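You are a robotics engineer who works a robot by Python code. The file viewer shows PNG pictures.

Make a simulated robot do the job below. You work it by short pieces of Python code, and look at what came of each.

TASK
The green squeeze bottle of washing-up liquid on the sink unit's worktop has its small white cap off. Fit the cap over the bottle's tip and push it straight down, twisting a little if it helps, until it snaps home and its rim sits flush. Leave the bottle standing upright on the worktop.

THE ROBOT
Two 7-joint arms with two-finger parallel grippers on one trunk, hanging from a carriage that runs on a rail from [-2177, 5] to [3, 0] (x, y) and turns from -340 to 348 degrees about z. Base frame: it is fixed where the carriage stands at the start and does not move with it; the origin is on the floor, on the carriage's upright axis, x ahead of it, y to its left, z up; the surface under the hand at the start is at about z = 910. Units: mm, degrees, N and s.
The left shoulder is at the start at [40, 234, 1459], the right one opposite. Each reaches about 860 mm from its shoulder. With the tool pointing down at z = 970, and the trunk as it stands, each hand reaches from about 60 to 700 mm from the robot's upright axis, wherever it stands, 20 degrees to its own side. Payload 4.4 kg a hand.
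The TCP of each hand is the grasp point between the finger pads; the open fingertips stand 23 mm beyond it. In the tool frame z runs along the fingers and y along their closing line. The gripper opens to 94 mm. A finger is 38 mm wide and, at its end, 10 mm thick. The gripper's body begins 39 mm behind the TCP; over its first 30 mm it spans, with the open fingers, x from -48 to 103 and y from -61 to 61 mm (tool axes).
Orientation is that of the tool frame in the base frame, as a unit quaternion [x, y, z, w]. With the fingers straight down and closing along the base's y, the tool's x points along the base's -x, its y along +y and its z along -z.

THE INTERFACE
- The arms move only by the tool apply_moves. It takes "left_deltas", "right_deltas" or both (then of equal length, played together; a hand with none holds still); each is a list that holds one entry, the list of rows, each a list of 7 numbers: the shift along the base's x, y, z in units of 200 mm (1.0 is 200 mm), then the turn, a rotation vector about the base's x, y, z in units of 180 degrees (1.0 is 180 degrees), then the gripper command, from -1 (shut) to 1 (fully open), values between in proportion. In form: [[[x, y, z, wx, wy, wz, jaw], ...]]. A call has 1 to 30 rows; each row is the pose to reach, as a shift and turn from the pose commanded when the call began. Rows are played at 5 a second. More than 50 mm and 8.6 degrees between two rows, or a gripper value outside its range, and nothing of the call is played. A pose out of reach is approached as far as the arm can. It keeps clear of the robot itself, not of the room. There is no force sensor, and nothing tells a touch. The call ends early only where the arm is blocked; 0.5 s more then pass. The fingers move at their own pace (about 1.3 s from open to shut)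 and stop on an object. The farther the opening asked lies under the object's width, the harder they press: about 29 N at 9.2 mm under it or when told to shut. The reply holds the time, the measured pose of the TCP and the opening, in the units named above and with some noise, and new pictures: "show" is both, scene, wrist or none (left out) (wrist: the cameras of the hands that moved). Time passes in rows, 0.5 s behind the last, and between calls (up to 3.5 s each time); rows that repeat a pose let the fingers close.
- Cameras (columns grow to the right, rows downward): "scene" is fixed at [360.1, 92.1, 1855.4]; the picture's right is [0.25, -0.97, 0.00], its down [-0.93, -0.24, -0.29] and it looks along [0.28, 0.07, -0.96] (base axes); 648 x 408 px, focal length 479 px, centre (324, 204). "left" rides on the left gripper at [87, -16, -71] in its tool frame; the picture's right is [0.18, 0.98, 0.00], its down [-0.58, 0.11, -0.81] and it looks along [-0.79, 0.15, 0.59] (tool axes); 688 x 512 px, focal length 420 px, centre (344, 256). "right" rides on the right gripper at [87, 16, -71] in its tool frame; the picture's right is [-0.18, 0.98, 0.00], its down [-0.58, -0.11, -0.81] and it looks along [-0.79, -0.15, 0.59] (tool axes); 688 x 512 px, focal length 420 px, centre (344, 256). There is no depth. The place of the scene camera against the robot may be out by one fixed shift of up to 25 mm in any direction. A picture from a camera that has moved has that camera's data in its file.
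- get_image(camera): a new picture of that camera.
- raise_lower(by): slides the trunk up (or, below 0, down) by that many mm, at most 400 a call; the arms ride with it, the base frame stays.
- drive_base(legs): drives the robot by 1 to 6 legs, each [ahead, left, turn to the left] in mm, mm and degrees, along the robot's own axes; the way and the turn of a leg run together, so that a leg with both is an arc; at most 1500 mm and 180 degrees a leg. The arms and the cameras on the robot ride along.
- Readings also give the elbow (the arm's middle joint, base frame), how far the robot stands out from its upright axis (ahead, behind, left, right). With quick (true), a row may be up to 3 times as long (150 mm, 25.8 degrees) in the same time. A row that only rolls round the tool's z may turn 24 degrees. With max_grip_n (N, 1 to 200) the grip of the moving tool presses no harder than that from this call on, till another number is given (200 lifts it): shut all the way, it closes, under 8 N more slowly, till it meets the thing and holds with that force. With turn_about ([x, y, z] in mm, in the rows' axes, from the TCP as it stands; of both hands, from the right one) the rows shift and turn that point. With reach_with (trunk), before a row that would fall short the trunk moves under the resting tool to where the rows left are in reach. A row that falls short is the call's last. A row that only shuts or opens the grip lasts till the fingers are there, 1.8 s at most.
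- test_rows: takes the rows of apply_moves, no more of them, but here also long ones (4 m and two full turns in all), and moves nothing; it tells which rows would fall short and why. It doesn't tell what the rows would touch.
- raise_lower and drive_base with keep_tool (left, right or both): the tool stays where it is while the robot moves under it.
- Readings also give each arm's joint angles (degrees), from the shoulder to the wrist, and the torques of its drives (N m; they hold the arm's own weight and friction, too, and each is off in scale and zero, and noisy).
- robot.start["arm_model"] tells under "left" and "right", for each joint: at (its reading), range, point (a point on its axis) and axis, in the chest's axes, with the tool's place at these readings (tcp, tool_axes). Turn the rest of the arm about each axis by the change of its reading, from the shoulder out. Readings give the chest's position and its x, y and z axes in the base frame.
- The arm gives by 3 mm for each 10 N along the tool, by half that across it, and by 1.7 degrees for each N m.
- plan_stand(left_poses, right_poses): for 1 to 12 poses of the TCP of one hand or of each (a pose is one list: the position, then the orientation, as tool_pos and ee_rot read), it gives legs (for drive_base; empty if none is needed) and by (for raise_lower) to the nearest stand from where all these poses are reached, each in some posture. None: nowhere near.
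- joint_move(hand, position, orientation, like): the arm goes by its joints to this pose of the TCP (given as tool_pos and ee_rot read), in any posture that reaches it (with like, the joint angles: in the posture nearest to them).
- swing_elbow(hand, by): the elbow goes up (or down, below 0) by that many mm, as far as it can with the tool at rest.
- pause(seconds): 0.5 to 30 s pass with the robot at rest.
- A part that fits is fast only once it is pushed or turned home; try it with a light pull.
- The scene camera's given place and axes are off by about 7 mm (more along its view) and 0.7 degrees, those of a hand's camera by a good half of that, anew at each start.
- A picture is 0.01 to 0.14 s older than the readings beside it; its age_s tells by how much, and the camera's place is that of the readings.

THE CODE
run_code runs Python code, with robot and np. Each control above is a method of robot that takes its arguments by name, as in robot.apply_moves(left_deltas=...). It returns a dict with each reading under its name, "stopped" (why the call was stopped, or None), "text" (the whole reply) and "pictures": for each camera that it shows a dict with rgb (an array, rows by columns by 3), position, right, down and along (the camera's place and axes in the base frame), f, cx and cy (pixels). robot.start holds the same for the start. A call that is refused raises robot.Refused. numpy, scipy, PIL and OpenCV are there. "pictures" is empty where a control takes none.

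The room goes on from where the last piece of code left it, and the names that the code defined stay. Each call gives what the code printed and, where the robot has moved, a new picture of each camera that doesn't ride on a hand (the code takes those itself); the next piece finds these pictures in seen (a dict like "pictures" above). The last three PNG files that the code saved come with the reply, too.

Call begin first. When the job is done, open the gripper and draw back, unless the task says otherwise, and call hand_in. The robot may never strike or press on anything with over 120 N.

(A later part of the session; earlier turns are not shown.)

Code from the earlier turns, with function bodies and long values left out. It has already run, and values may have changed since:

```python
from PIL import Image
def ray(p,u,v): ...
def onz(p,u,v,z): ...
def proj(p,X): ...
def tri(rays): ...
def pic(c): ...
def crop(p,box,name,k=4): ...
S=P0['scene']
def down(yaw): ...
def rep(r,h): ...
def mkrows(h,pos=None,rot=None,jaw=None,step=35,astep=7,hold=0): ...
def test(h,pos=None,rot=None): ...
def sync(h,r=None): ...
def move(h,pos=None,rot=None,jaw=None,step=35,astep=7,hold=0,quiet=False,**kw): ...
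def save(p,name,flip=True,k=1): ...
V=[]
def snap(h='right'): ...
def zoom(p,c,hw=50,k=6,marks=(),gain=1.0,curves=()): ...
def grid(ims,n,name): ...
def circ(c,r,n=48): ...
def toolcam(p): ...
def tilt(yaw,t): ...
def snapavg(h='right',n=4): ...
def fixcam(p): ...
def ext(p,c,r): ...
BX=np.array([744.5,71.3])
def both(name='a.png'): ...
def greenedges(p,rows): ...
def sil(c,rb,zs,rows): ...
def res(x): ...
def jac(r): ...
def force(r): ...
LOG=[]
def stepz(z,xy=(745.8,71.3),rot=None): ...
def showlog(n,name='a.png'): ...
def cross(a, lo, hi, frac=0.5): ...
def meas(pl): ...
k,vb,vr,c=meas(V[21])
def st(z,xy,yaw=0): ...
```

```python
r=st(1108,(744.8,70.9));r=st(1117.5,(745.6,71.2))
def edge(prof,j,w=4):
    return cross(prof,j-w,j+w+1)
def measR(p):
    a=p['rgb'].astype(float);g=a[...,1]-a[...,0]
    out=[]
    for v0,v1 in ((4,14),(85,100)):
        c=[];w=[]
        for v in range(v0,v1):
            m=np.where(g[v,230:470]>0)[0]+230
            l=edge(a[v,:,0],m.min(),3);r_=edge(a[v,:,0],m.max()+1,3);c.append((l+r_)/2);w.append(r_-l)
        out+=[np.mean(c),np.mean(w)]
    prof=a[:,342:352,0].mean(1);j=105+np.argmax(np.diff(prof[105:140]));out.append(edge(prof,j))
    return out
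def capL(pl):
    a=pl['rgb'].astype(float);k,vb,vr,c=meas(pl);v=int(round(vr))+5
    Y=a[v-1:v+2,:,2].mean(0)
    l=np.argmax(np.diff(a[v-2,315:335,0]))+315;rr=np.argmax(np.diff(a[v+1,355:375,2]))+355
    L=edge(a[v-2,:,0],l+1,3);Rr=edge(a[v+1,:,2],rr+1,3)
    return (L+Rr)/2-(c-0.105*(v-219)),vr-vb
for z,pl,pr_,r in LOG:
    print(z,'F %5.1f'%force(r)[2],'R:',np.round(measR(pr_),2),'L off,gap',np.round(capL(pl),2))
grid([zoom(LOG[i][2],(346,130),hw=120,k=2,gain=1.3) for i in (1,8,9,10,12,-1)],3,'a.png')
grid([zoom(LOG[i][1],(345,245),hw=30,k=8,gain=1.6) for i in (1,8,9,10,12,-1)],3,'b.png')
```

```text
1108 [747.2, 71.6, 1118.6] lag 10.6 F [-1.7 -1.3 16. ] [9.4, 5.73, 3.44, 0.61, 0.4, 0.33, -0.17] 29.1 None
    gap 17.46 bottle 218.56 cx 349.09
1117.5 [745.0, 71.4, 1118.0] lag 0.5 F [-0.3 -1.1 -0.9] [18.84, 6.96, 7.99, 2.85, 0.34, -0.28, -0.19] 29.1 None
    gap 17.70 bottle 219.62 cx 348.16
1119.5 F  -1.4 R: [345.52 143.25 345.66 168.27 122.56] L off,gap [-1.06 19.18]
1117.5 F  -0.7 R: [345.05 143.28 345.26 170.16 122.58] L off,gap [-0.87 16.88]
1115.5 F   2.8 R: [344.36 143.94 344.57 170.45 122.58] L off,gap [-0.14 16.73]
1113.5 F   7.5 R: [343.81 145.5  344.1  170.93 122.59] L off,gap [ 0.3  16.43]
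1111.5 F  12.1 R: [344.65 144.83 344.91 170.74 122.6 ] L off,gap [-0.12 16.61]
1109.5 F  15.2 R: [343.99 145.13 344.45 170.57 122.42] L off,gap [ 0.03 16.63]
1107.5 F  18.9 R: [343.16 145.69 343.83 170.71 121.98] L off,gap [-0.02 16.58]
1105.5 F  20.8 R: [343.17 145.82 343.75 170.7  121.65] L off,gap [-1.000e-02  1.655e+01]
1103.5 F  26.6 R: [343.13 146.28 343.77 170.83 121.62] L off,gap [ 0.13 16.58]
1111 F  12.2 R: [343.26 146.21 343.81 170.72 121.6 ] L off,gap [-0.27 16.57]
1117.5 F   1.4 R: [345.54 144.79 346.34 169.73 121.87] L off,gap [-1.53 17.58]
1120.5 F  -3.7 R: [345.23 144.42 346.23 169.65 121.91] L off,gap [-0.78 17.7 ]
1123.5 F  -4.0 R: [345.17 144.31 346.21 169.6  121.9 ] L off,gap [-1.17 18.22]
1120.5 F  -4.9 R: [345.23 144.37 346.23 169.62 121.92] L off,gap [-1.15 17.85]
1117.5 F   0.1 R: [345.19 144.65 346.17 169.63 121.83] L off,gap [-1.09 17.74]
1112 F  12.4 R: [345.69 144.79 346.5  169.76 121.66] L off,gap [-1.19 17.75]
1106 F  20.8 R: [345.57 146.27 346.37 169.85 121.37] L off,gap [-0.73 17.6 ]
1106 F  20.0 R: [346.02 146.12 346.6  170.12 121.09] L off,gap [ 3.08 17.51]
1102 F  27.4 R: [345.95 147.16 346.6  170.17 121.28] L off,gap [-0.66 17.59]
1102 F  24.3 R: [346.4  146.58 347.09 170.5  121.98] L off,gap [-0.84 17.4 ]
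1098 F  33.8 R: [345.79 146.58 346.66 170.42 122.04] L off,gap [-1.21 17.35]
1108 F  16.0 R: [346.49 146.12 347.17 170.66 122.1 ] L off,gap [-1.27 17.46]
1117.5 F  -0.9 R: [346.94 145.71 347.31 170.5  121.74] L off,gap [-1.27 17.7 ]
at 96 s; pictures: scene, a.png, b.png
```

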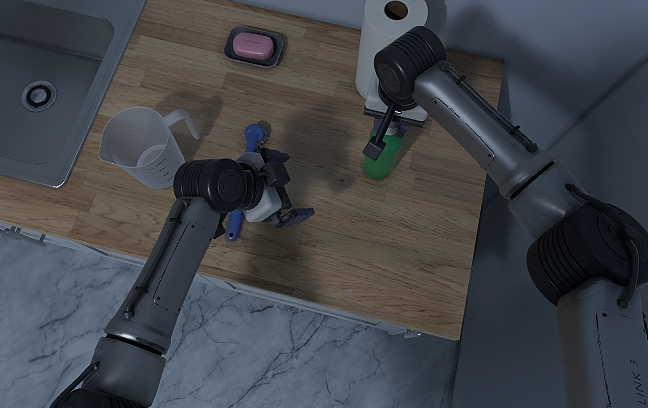

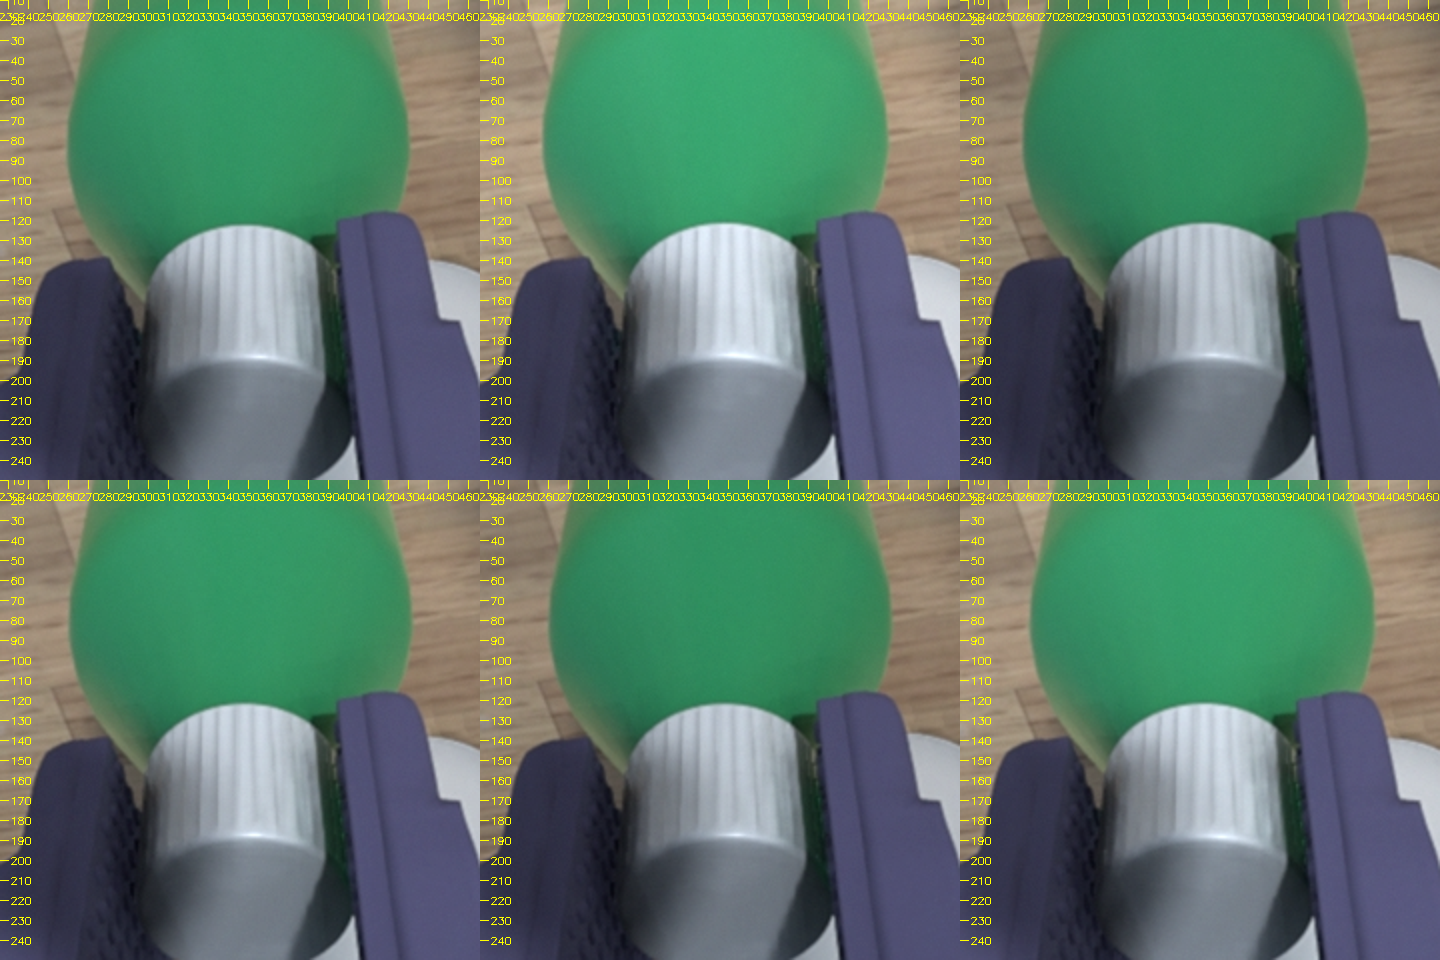

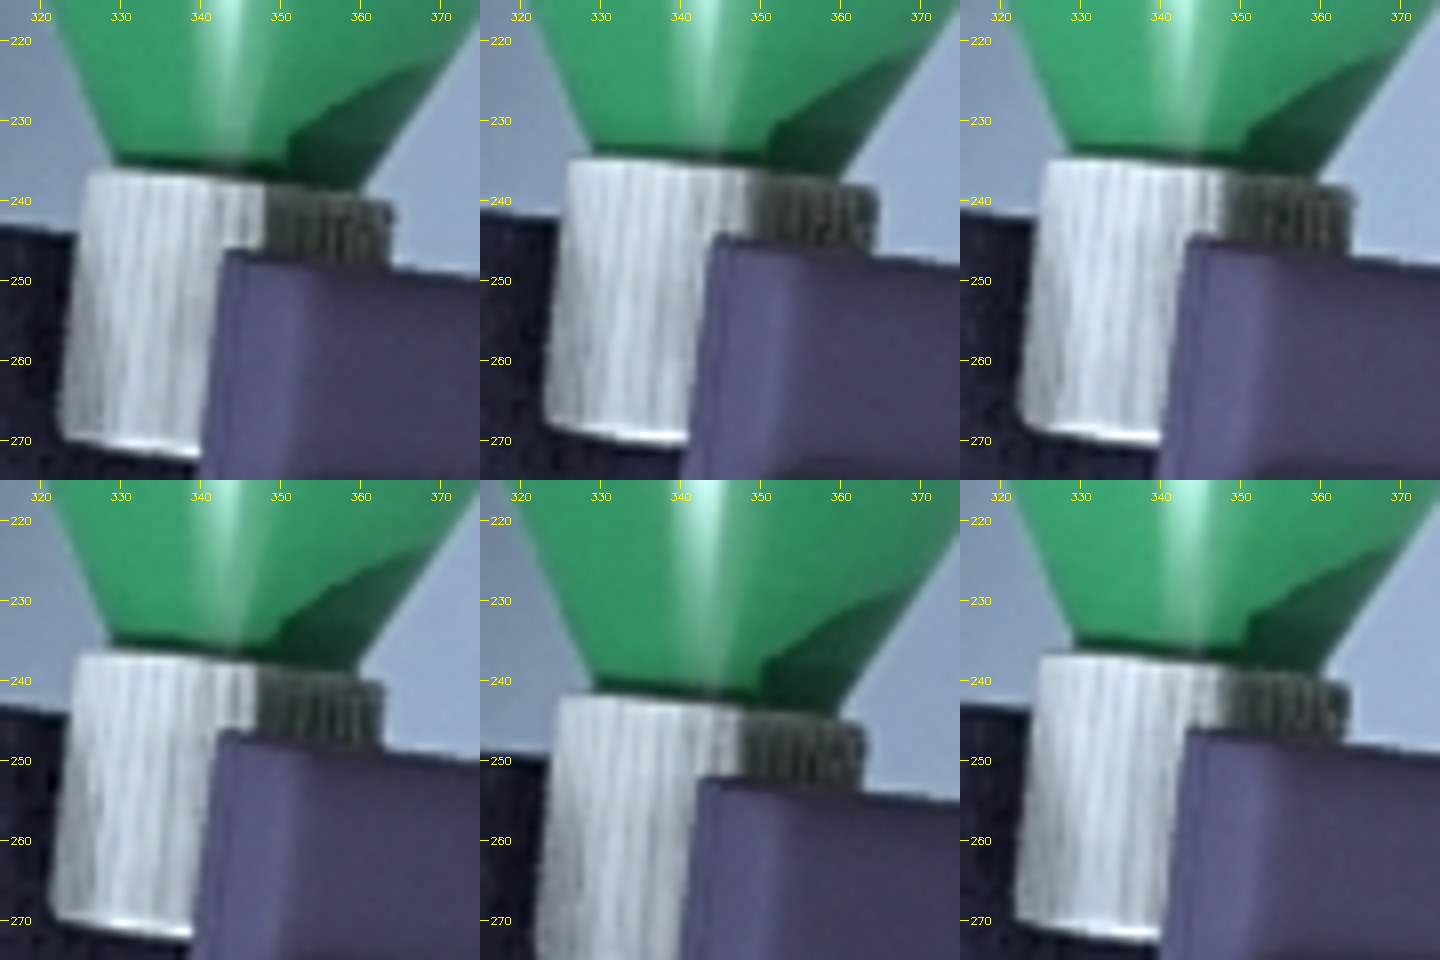

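```python
r=move('right',jaw=-0.2,hold=2)
r=move('right',jaw=0.4,hold=2)
pl=pic('left');print(meas(pl))
r=move('right',[745.6,71.2,1175],step=12,hold=1)
pl=snapavg('left',n=3);print(meas(pl));pr=snapavg('right',n=1)
save(pl,'a.png',k=1.5)
grid([zoom(pl,(345,245),hw=40,k=9,gain=1.4),zoom(pr,(340,100),hw=90,k=4,gain=1.2)],2,'b.png')
```

```text
right pos [ 745.    71.4 1118.1] cmd [ 745.6   71.2 1117.5] roterr [0.   0.11 0.23] open 37.0 elbow [524.9, -168.3, 1309.7] J [56.4, 42.4, -55.9, 62.0, 64.2, -87.0, 52.5] stopped None out [669.0, 94.0, 307.0, 548.0] t 96.9
right pos [ 745.    71.4 1118.2] cmd [ 745.6   71.2 1117.5] roterr [0.   0.11 0.23] open 66.2 elbow [524.9, -168.3, 1309.7] J [56.4, 42.4, -55.8, 62.0, 64.2, -87.0, 52.6] stopped None out [669.0, 94.0, 307.0, 548.0] t 98.3
(np.float64(-1.100921011114258), np.float64(219.99316372972854), np.float64(237.4864593781344), np.float64(348.5450797890066))
right pos [ 746.3   71.7 1177.6] cmd [ 745.6   71.2 1175. ] roterr [0.11 0.   0.23] open 66.2 elbow [535.9, -178.6, 1335.1] J [60.2, 44.8, -55.3, 66.9, 66.0, -92.9, 54.7] stopped None out [669.0, 94.0, 307.0, 560.0] t 99.7
view 24 tcp [ 589.8   215.27 1097.03] cmd [ 590.  215. 1097.] sd [0.   0.05 0.05] rot [-17.02 -35.49 -49.86] open 94.1
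(np.float64(-1.0219314671842734), np.float64(219.15894151866104), np.float64(237.56180856180856), np.float64(348.0568988230055))
view 25 tcp [ 746.3   72.  1177.3] cmd [ 745.6   71.2 1175. ] sd [0. 0. 0.] rot [-0.    0.11  0.23] open 66.2
at 102 s; pictures: scene, a.png, b.png
```

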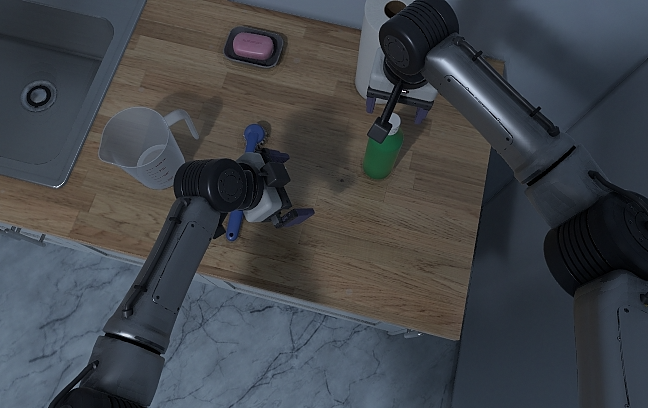

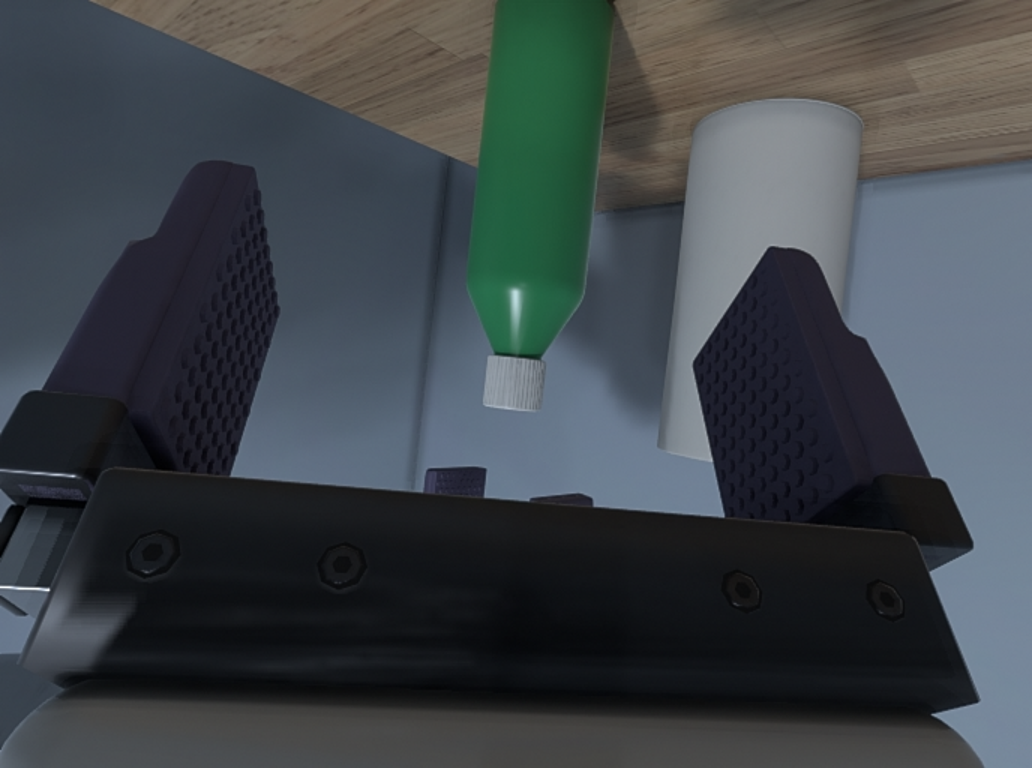

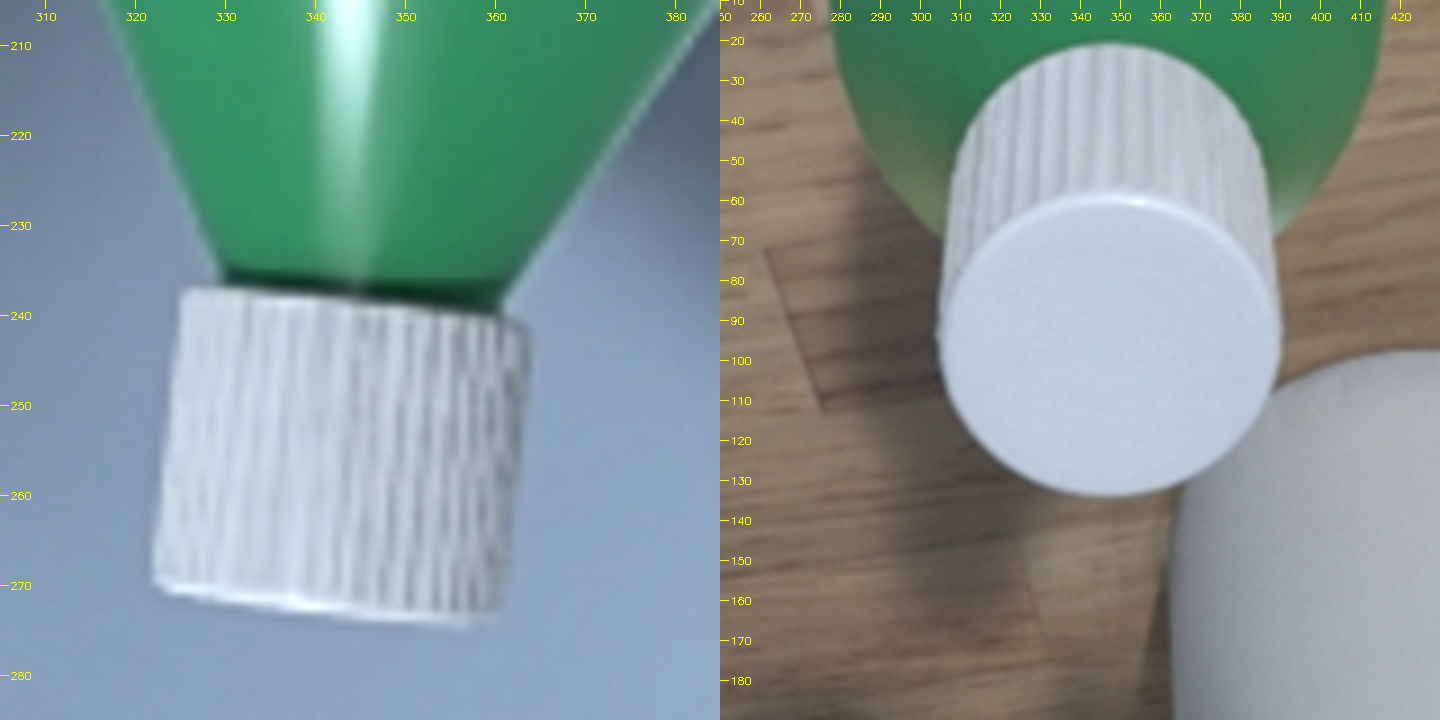

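```python
r=move('left',[400,380,1230],tilt(-20,15))
r=move('right',[640,80,1190],jaw=1)
r=move('right',[620,85,1130],tilt(0,36))
r=move('right',[668,73,1094],step=20,hold=2)
p=snapavg(n=2);save(p,'a.png',k=1.5)
q=fixcam(p)
Image.fromarray(zoom(p,proj(q,[*BX,1095]),hw=60,k=8,gain=1.4)).save('b.png')
```

```text
left pos [ 398.8  380.4 1227.2] cmd [ 400.  380. 1230.] roterr [ 0.15 -0.2   0.04] open 94.1 elbow [57.6, 505.9, 1325.7] J [66.3, 22.9, -69.2, 95.2, 67.1, -87.2, 5.9] stopped None out [669.0, 94.0, 429.0, 560.0] t 104.0
right pos [ 636.6   78.7 1191. ] cmd [ 640.   80. 1190.] roterr [ 0.   -0.23  0.11] open 94.0 elbow [524.1, -224.9, 1322.5] J [53.8, 51.2, -54.5, 94.3, 68.4, -96.9, 74.5] stopped None out [613.0, 94.0, 428.0, 593.0] t 105.2
right pos [ 619.    82.8 1130.9] cmd [ 620.   85. 1130.] roterr [0.   0.25 0.  ] open 94.0 elbow [504.1, -239.8, 1290.0] J [45.6, 51.4, -64.7, 108.4, 25.8, -88.8, 92.6] stopped None out [613.0, 94.0, 428.0, 589.0] t 107.5
right pos [ 666.7   73.1 1094. ] cmd [ 668.   73. 1094.] roterr [0.   0.25 0.  ] open 94.0 elbow [503.3, -245.4, 1288.8] J [45.3, 51.2, -65.8, 97.8, 25.7, -78.8, 89.0] stopped None out [616.0, 94.0, 428.0, 589.0] t 109.5
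view 26 tcp [ 666.8   73.1 1094.1] cmd [ 668.   73. 1094.] sd [0. 0. 0.] rot [ -0.   -35.75  -0.  ] open 94.0
at 111 s; pictures: scene, a.png, b.png
```

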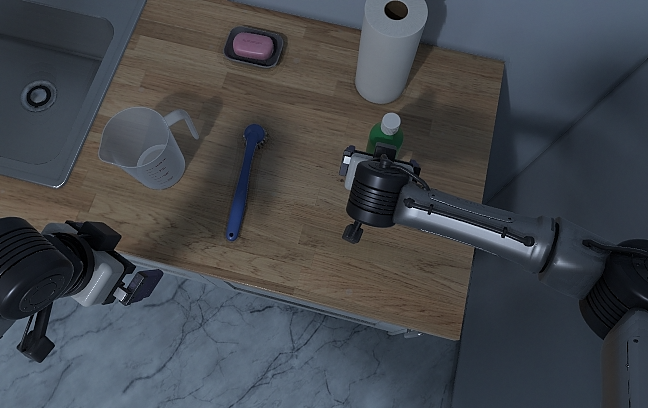

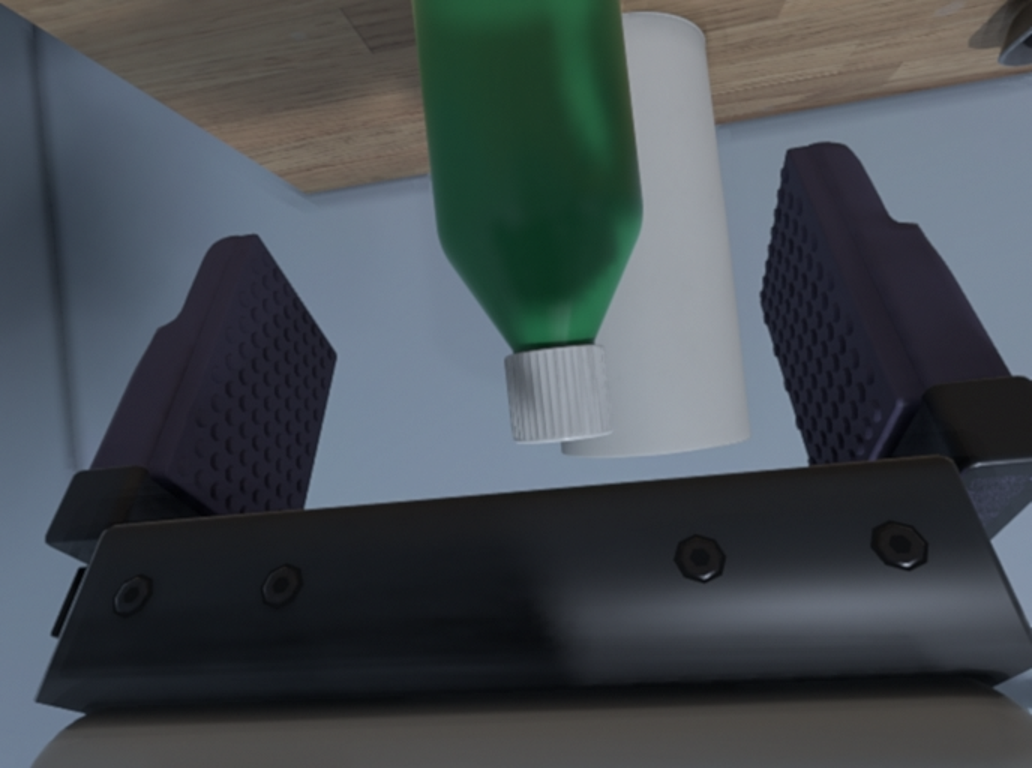

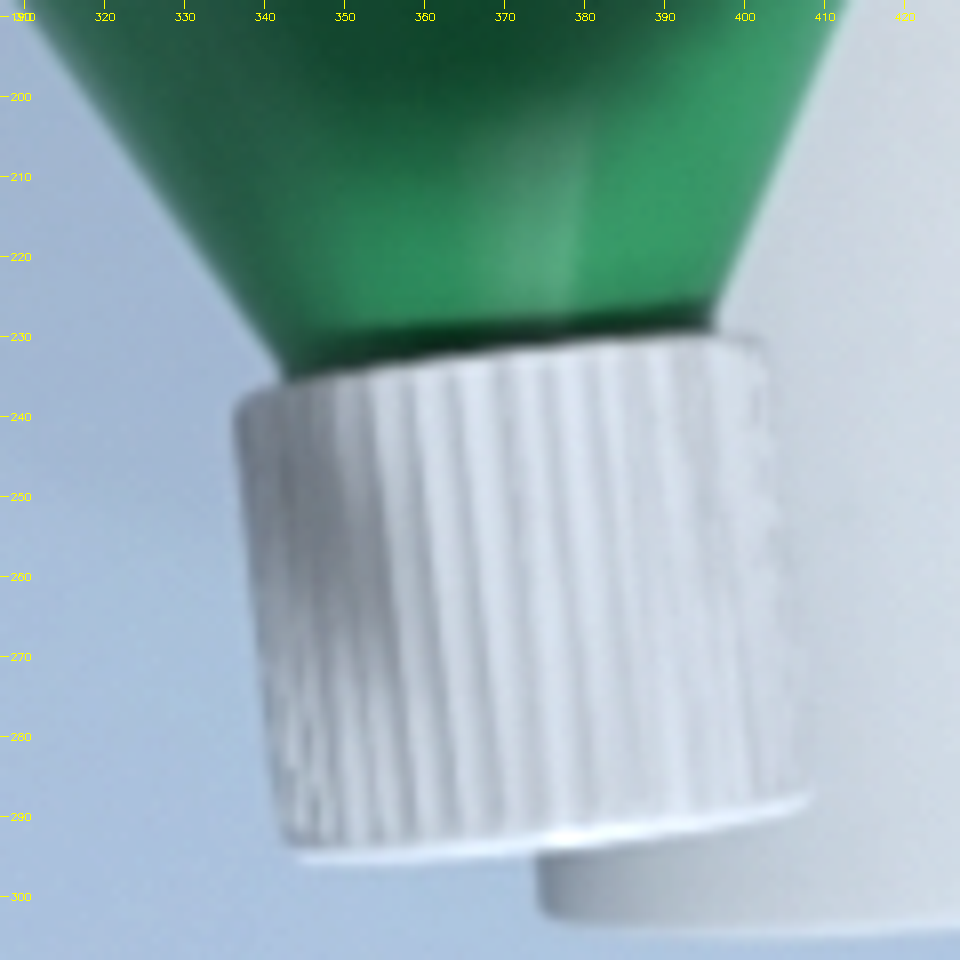

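```python
r=move('right',[600,90,1130],step=20)
r=move('right',[520,120,1200],tilt(10,15))
r=robot.pause(seconds=2)
p=pic('scene')
Image.fromarray(np.hstack([S['rgb'],p['rgb']])).save('a.png')
save(pic('right'),'b.png')
```

```text
right pos [ 599.2   87.9 1131.8] cmd [ 600.   90. 1130.] roterr [0.18 0.11 0.18] open 94.0 elbow [502.4, -237.6, 1286.5] J [45.0, 50.5, -65.0, 111.1, 24.8, -91.6, 94.4] stopped None out [613.0, 94.0, 428.0, 584.0] t 111.7
right pos [ 520.3  118.4 1202. ] cmd [ 520.  120. 1200.] roterr [-0.15 -0.   -0.07] open 94.0 elbow [517.1, -207.4, 1299.7] J [51.1, 47.3, -58.8, 118.9, 52.5, -102.5, 88.7] stopped None out [613.0, 94.0, 428.0, 570.0] t 113.1
at 115 s; pictures: scene, a.png, b.png
```

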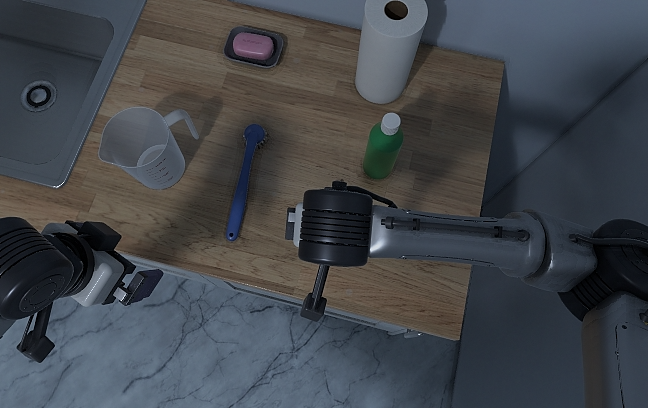

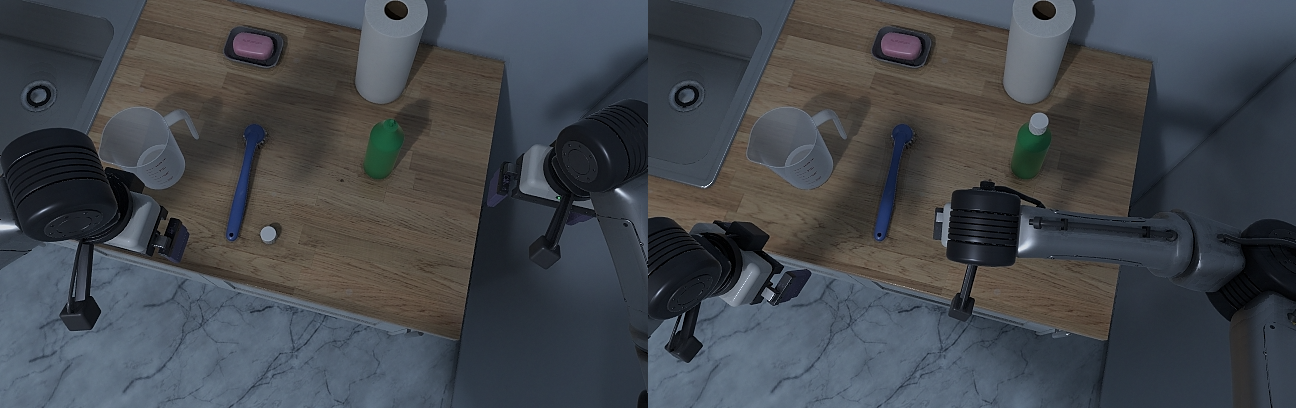

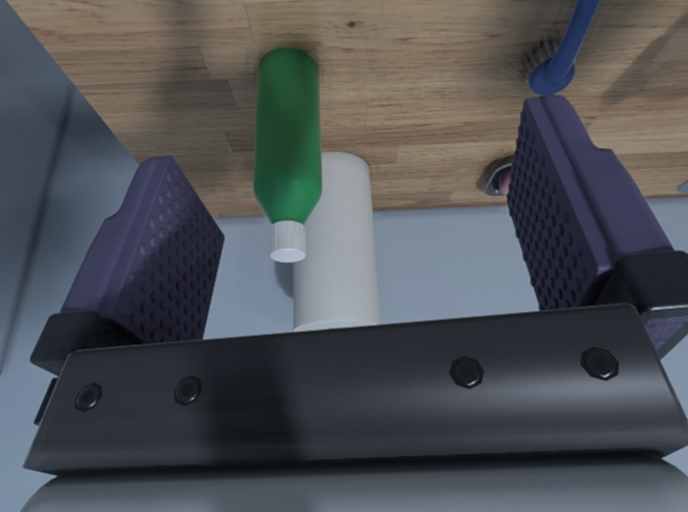

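Request:
hand_in()

```text
Handed in.
```

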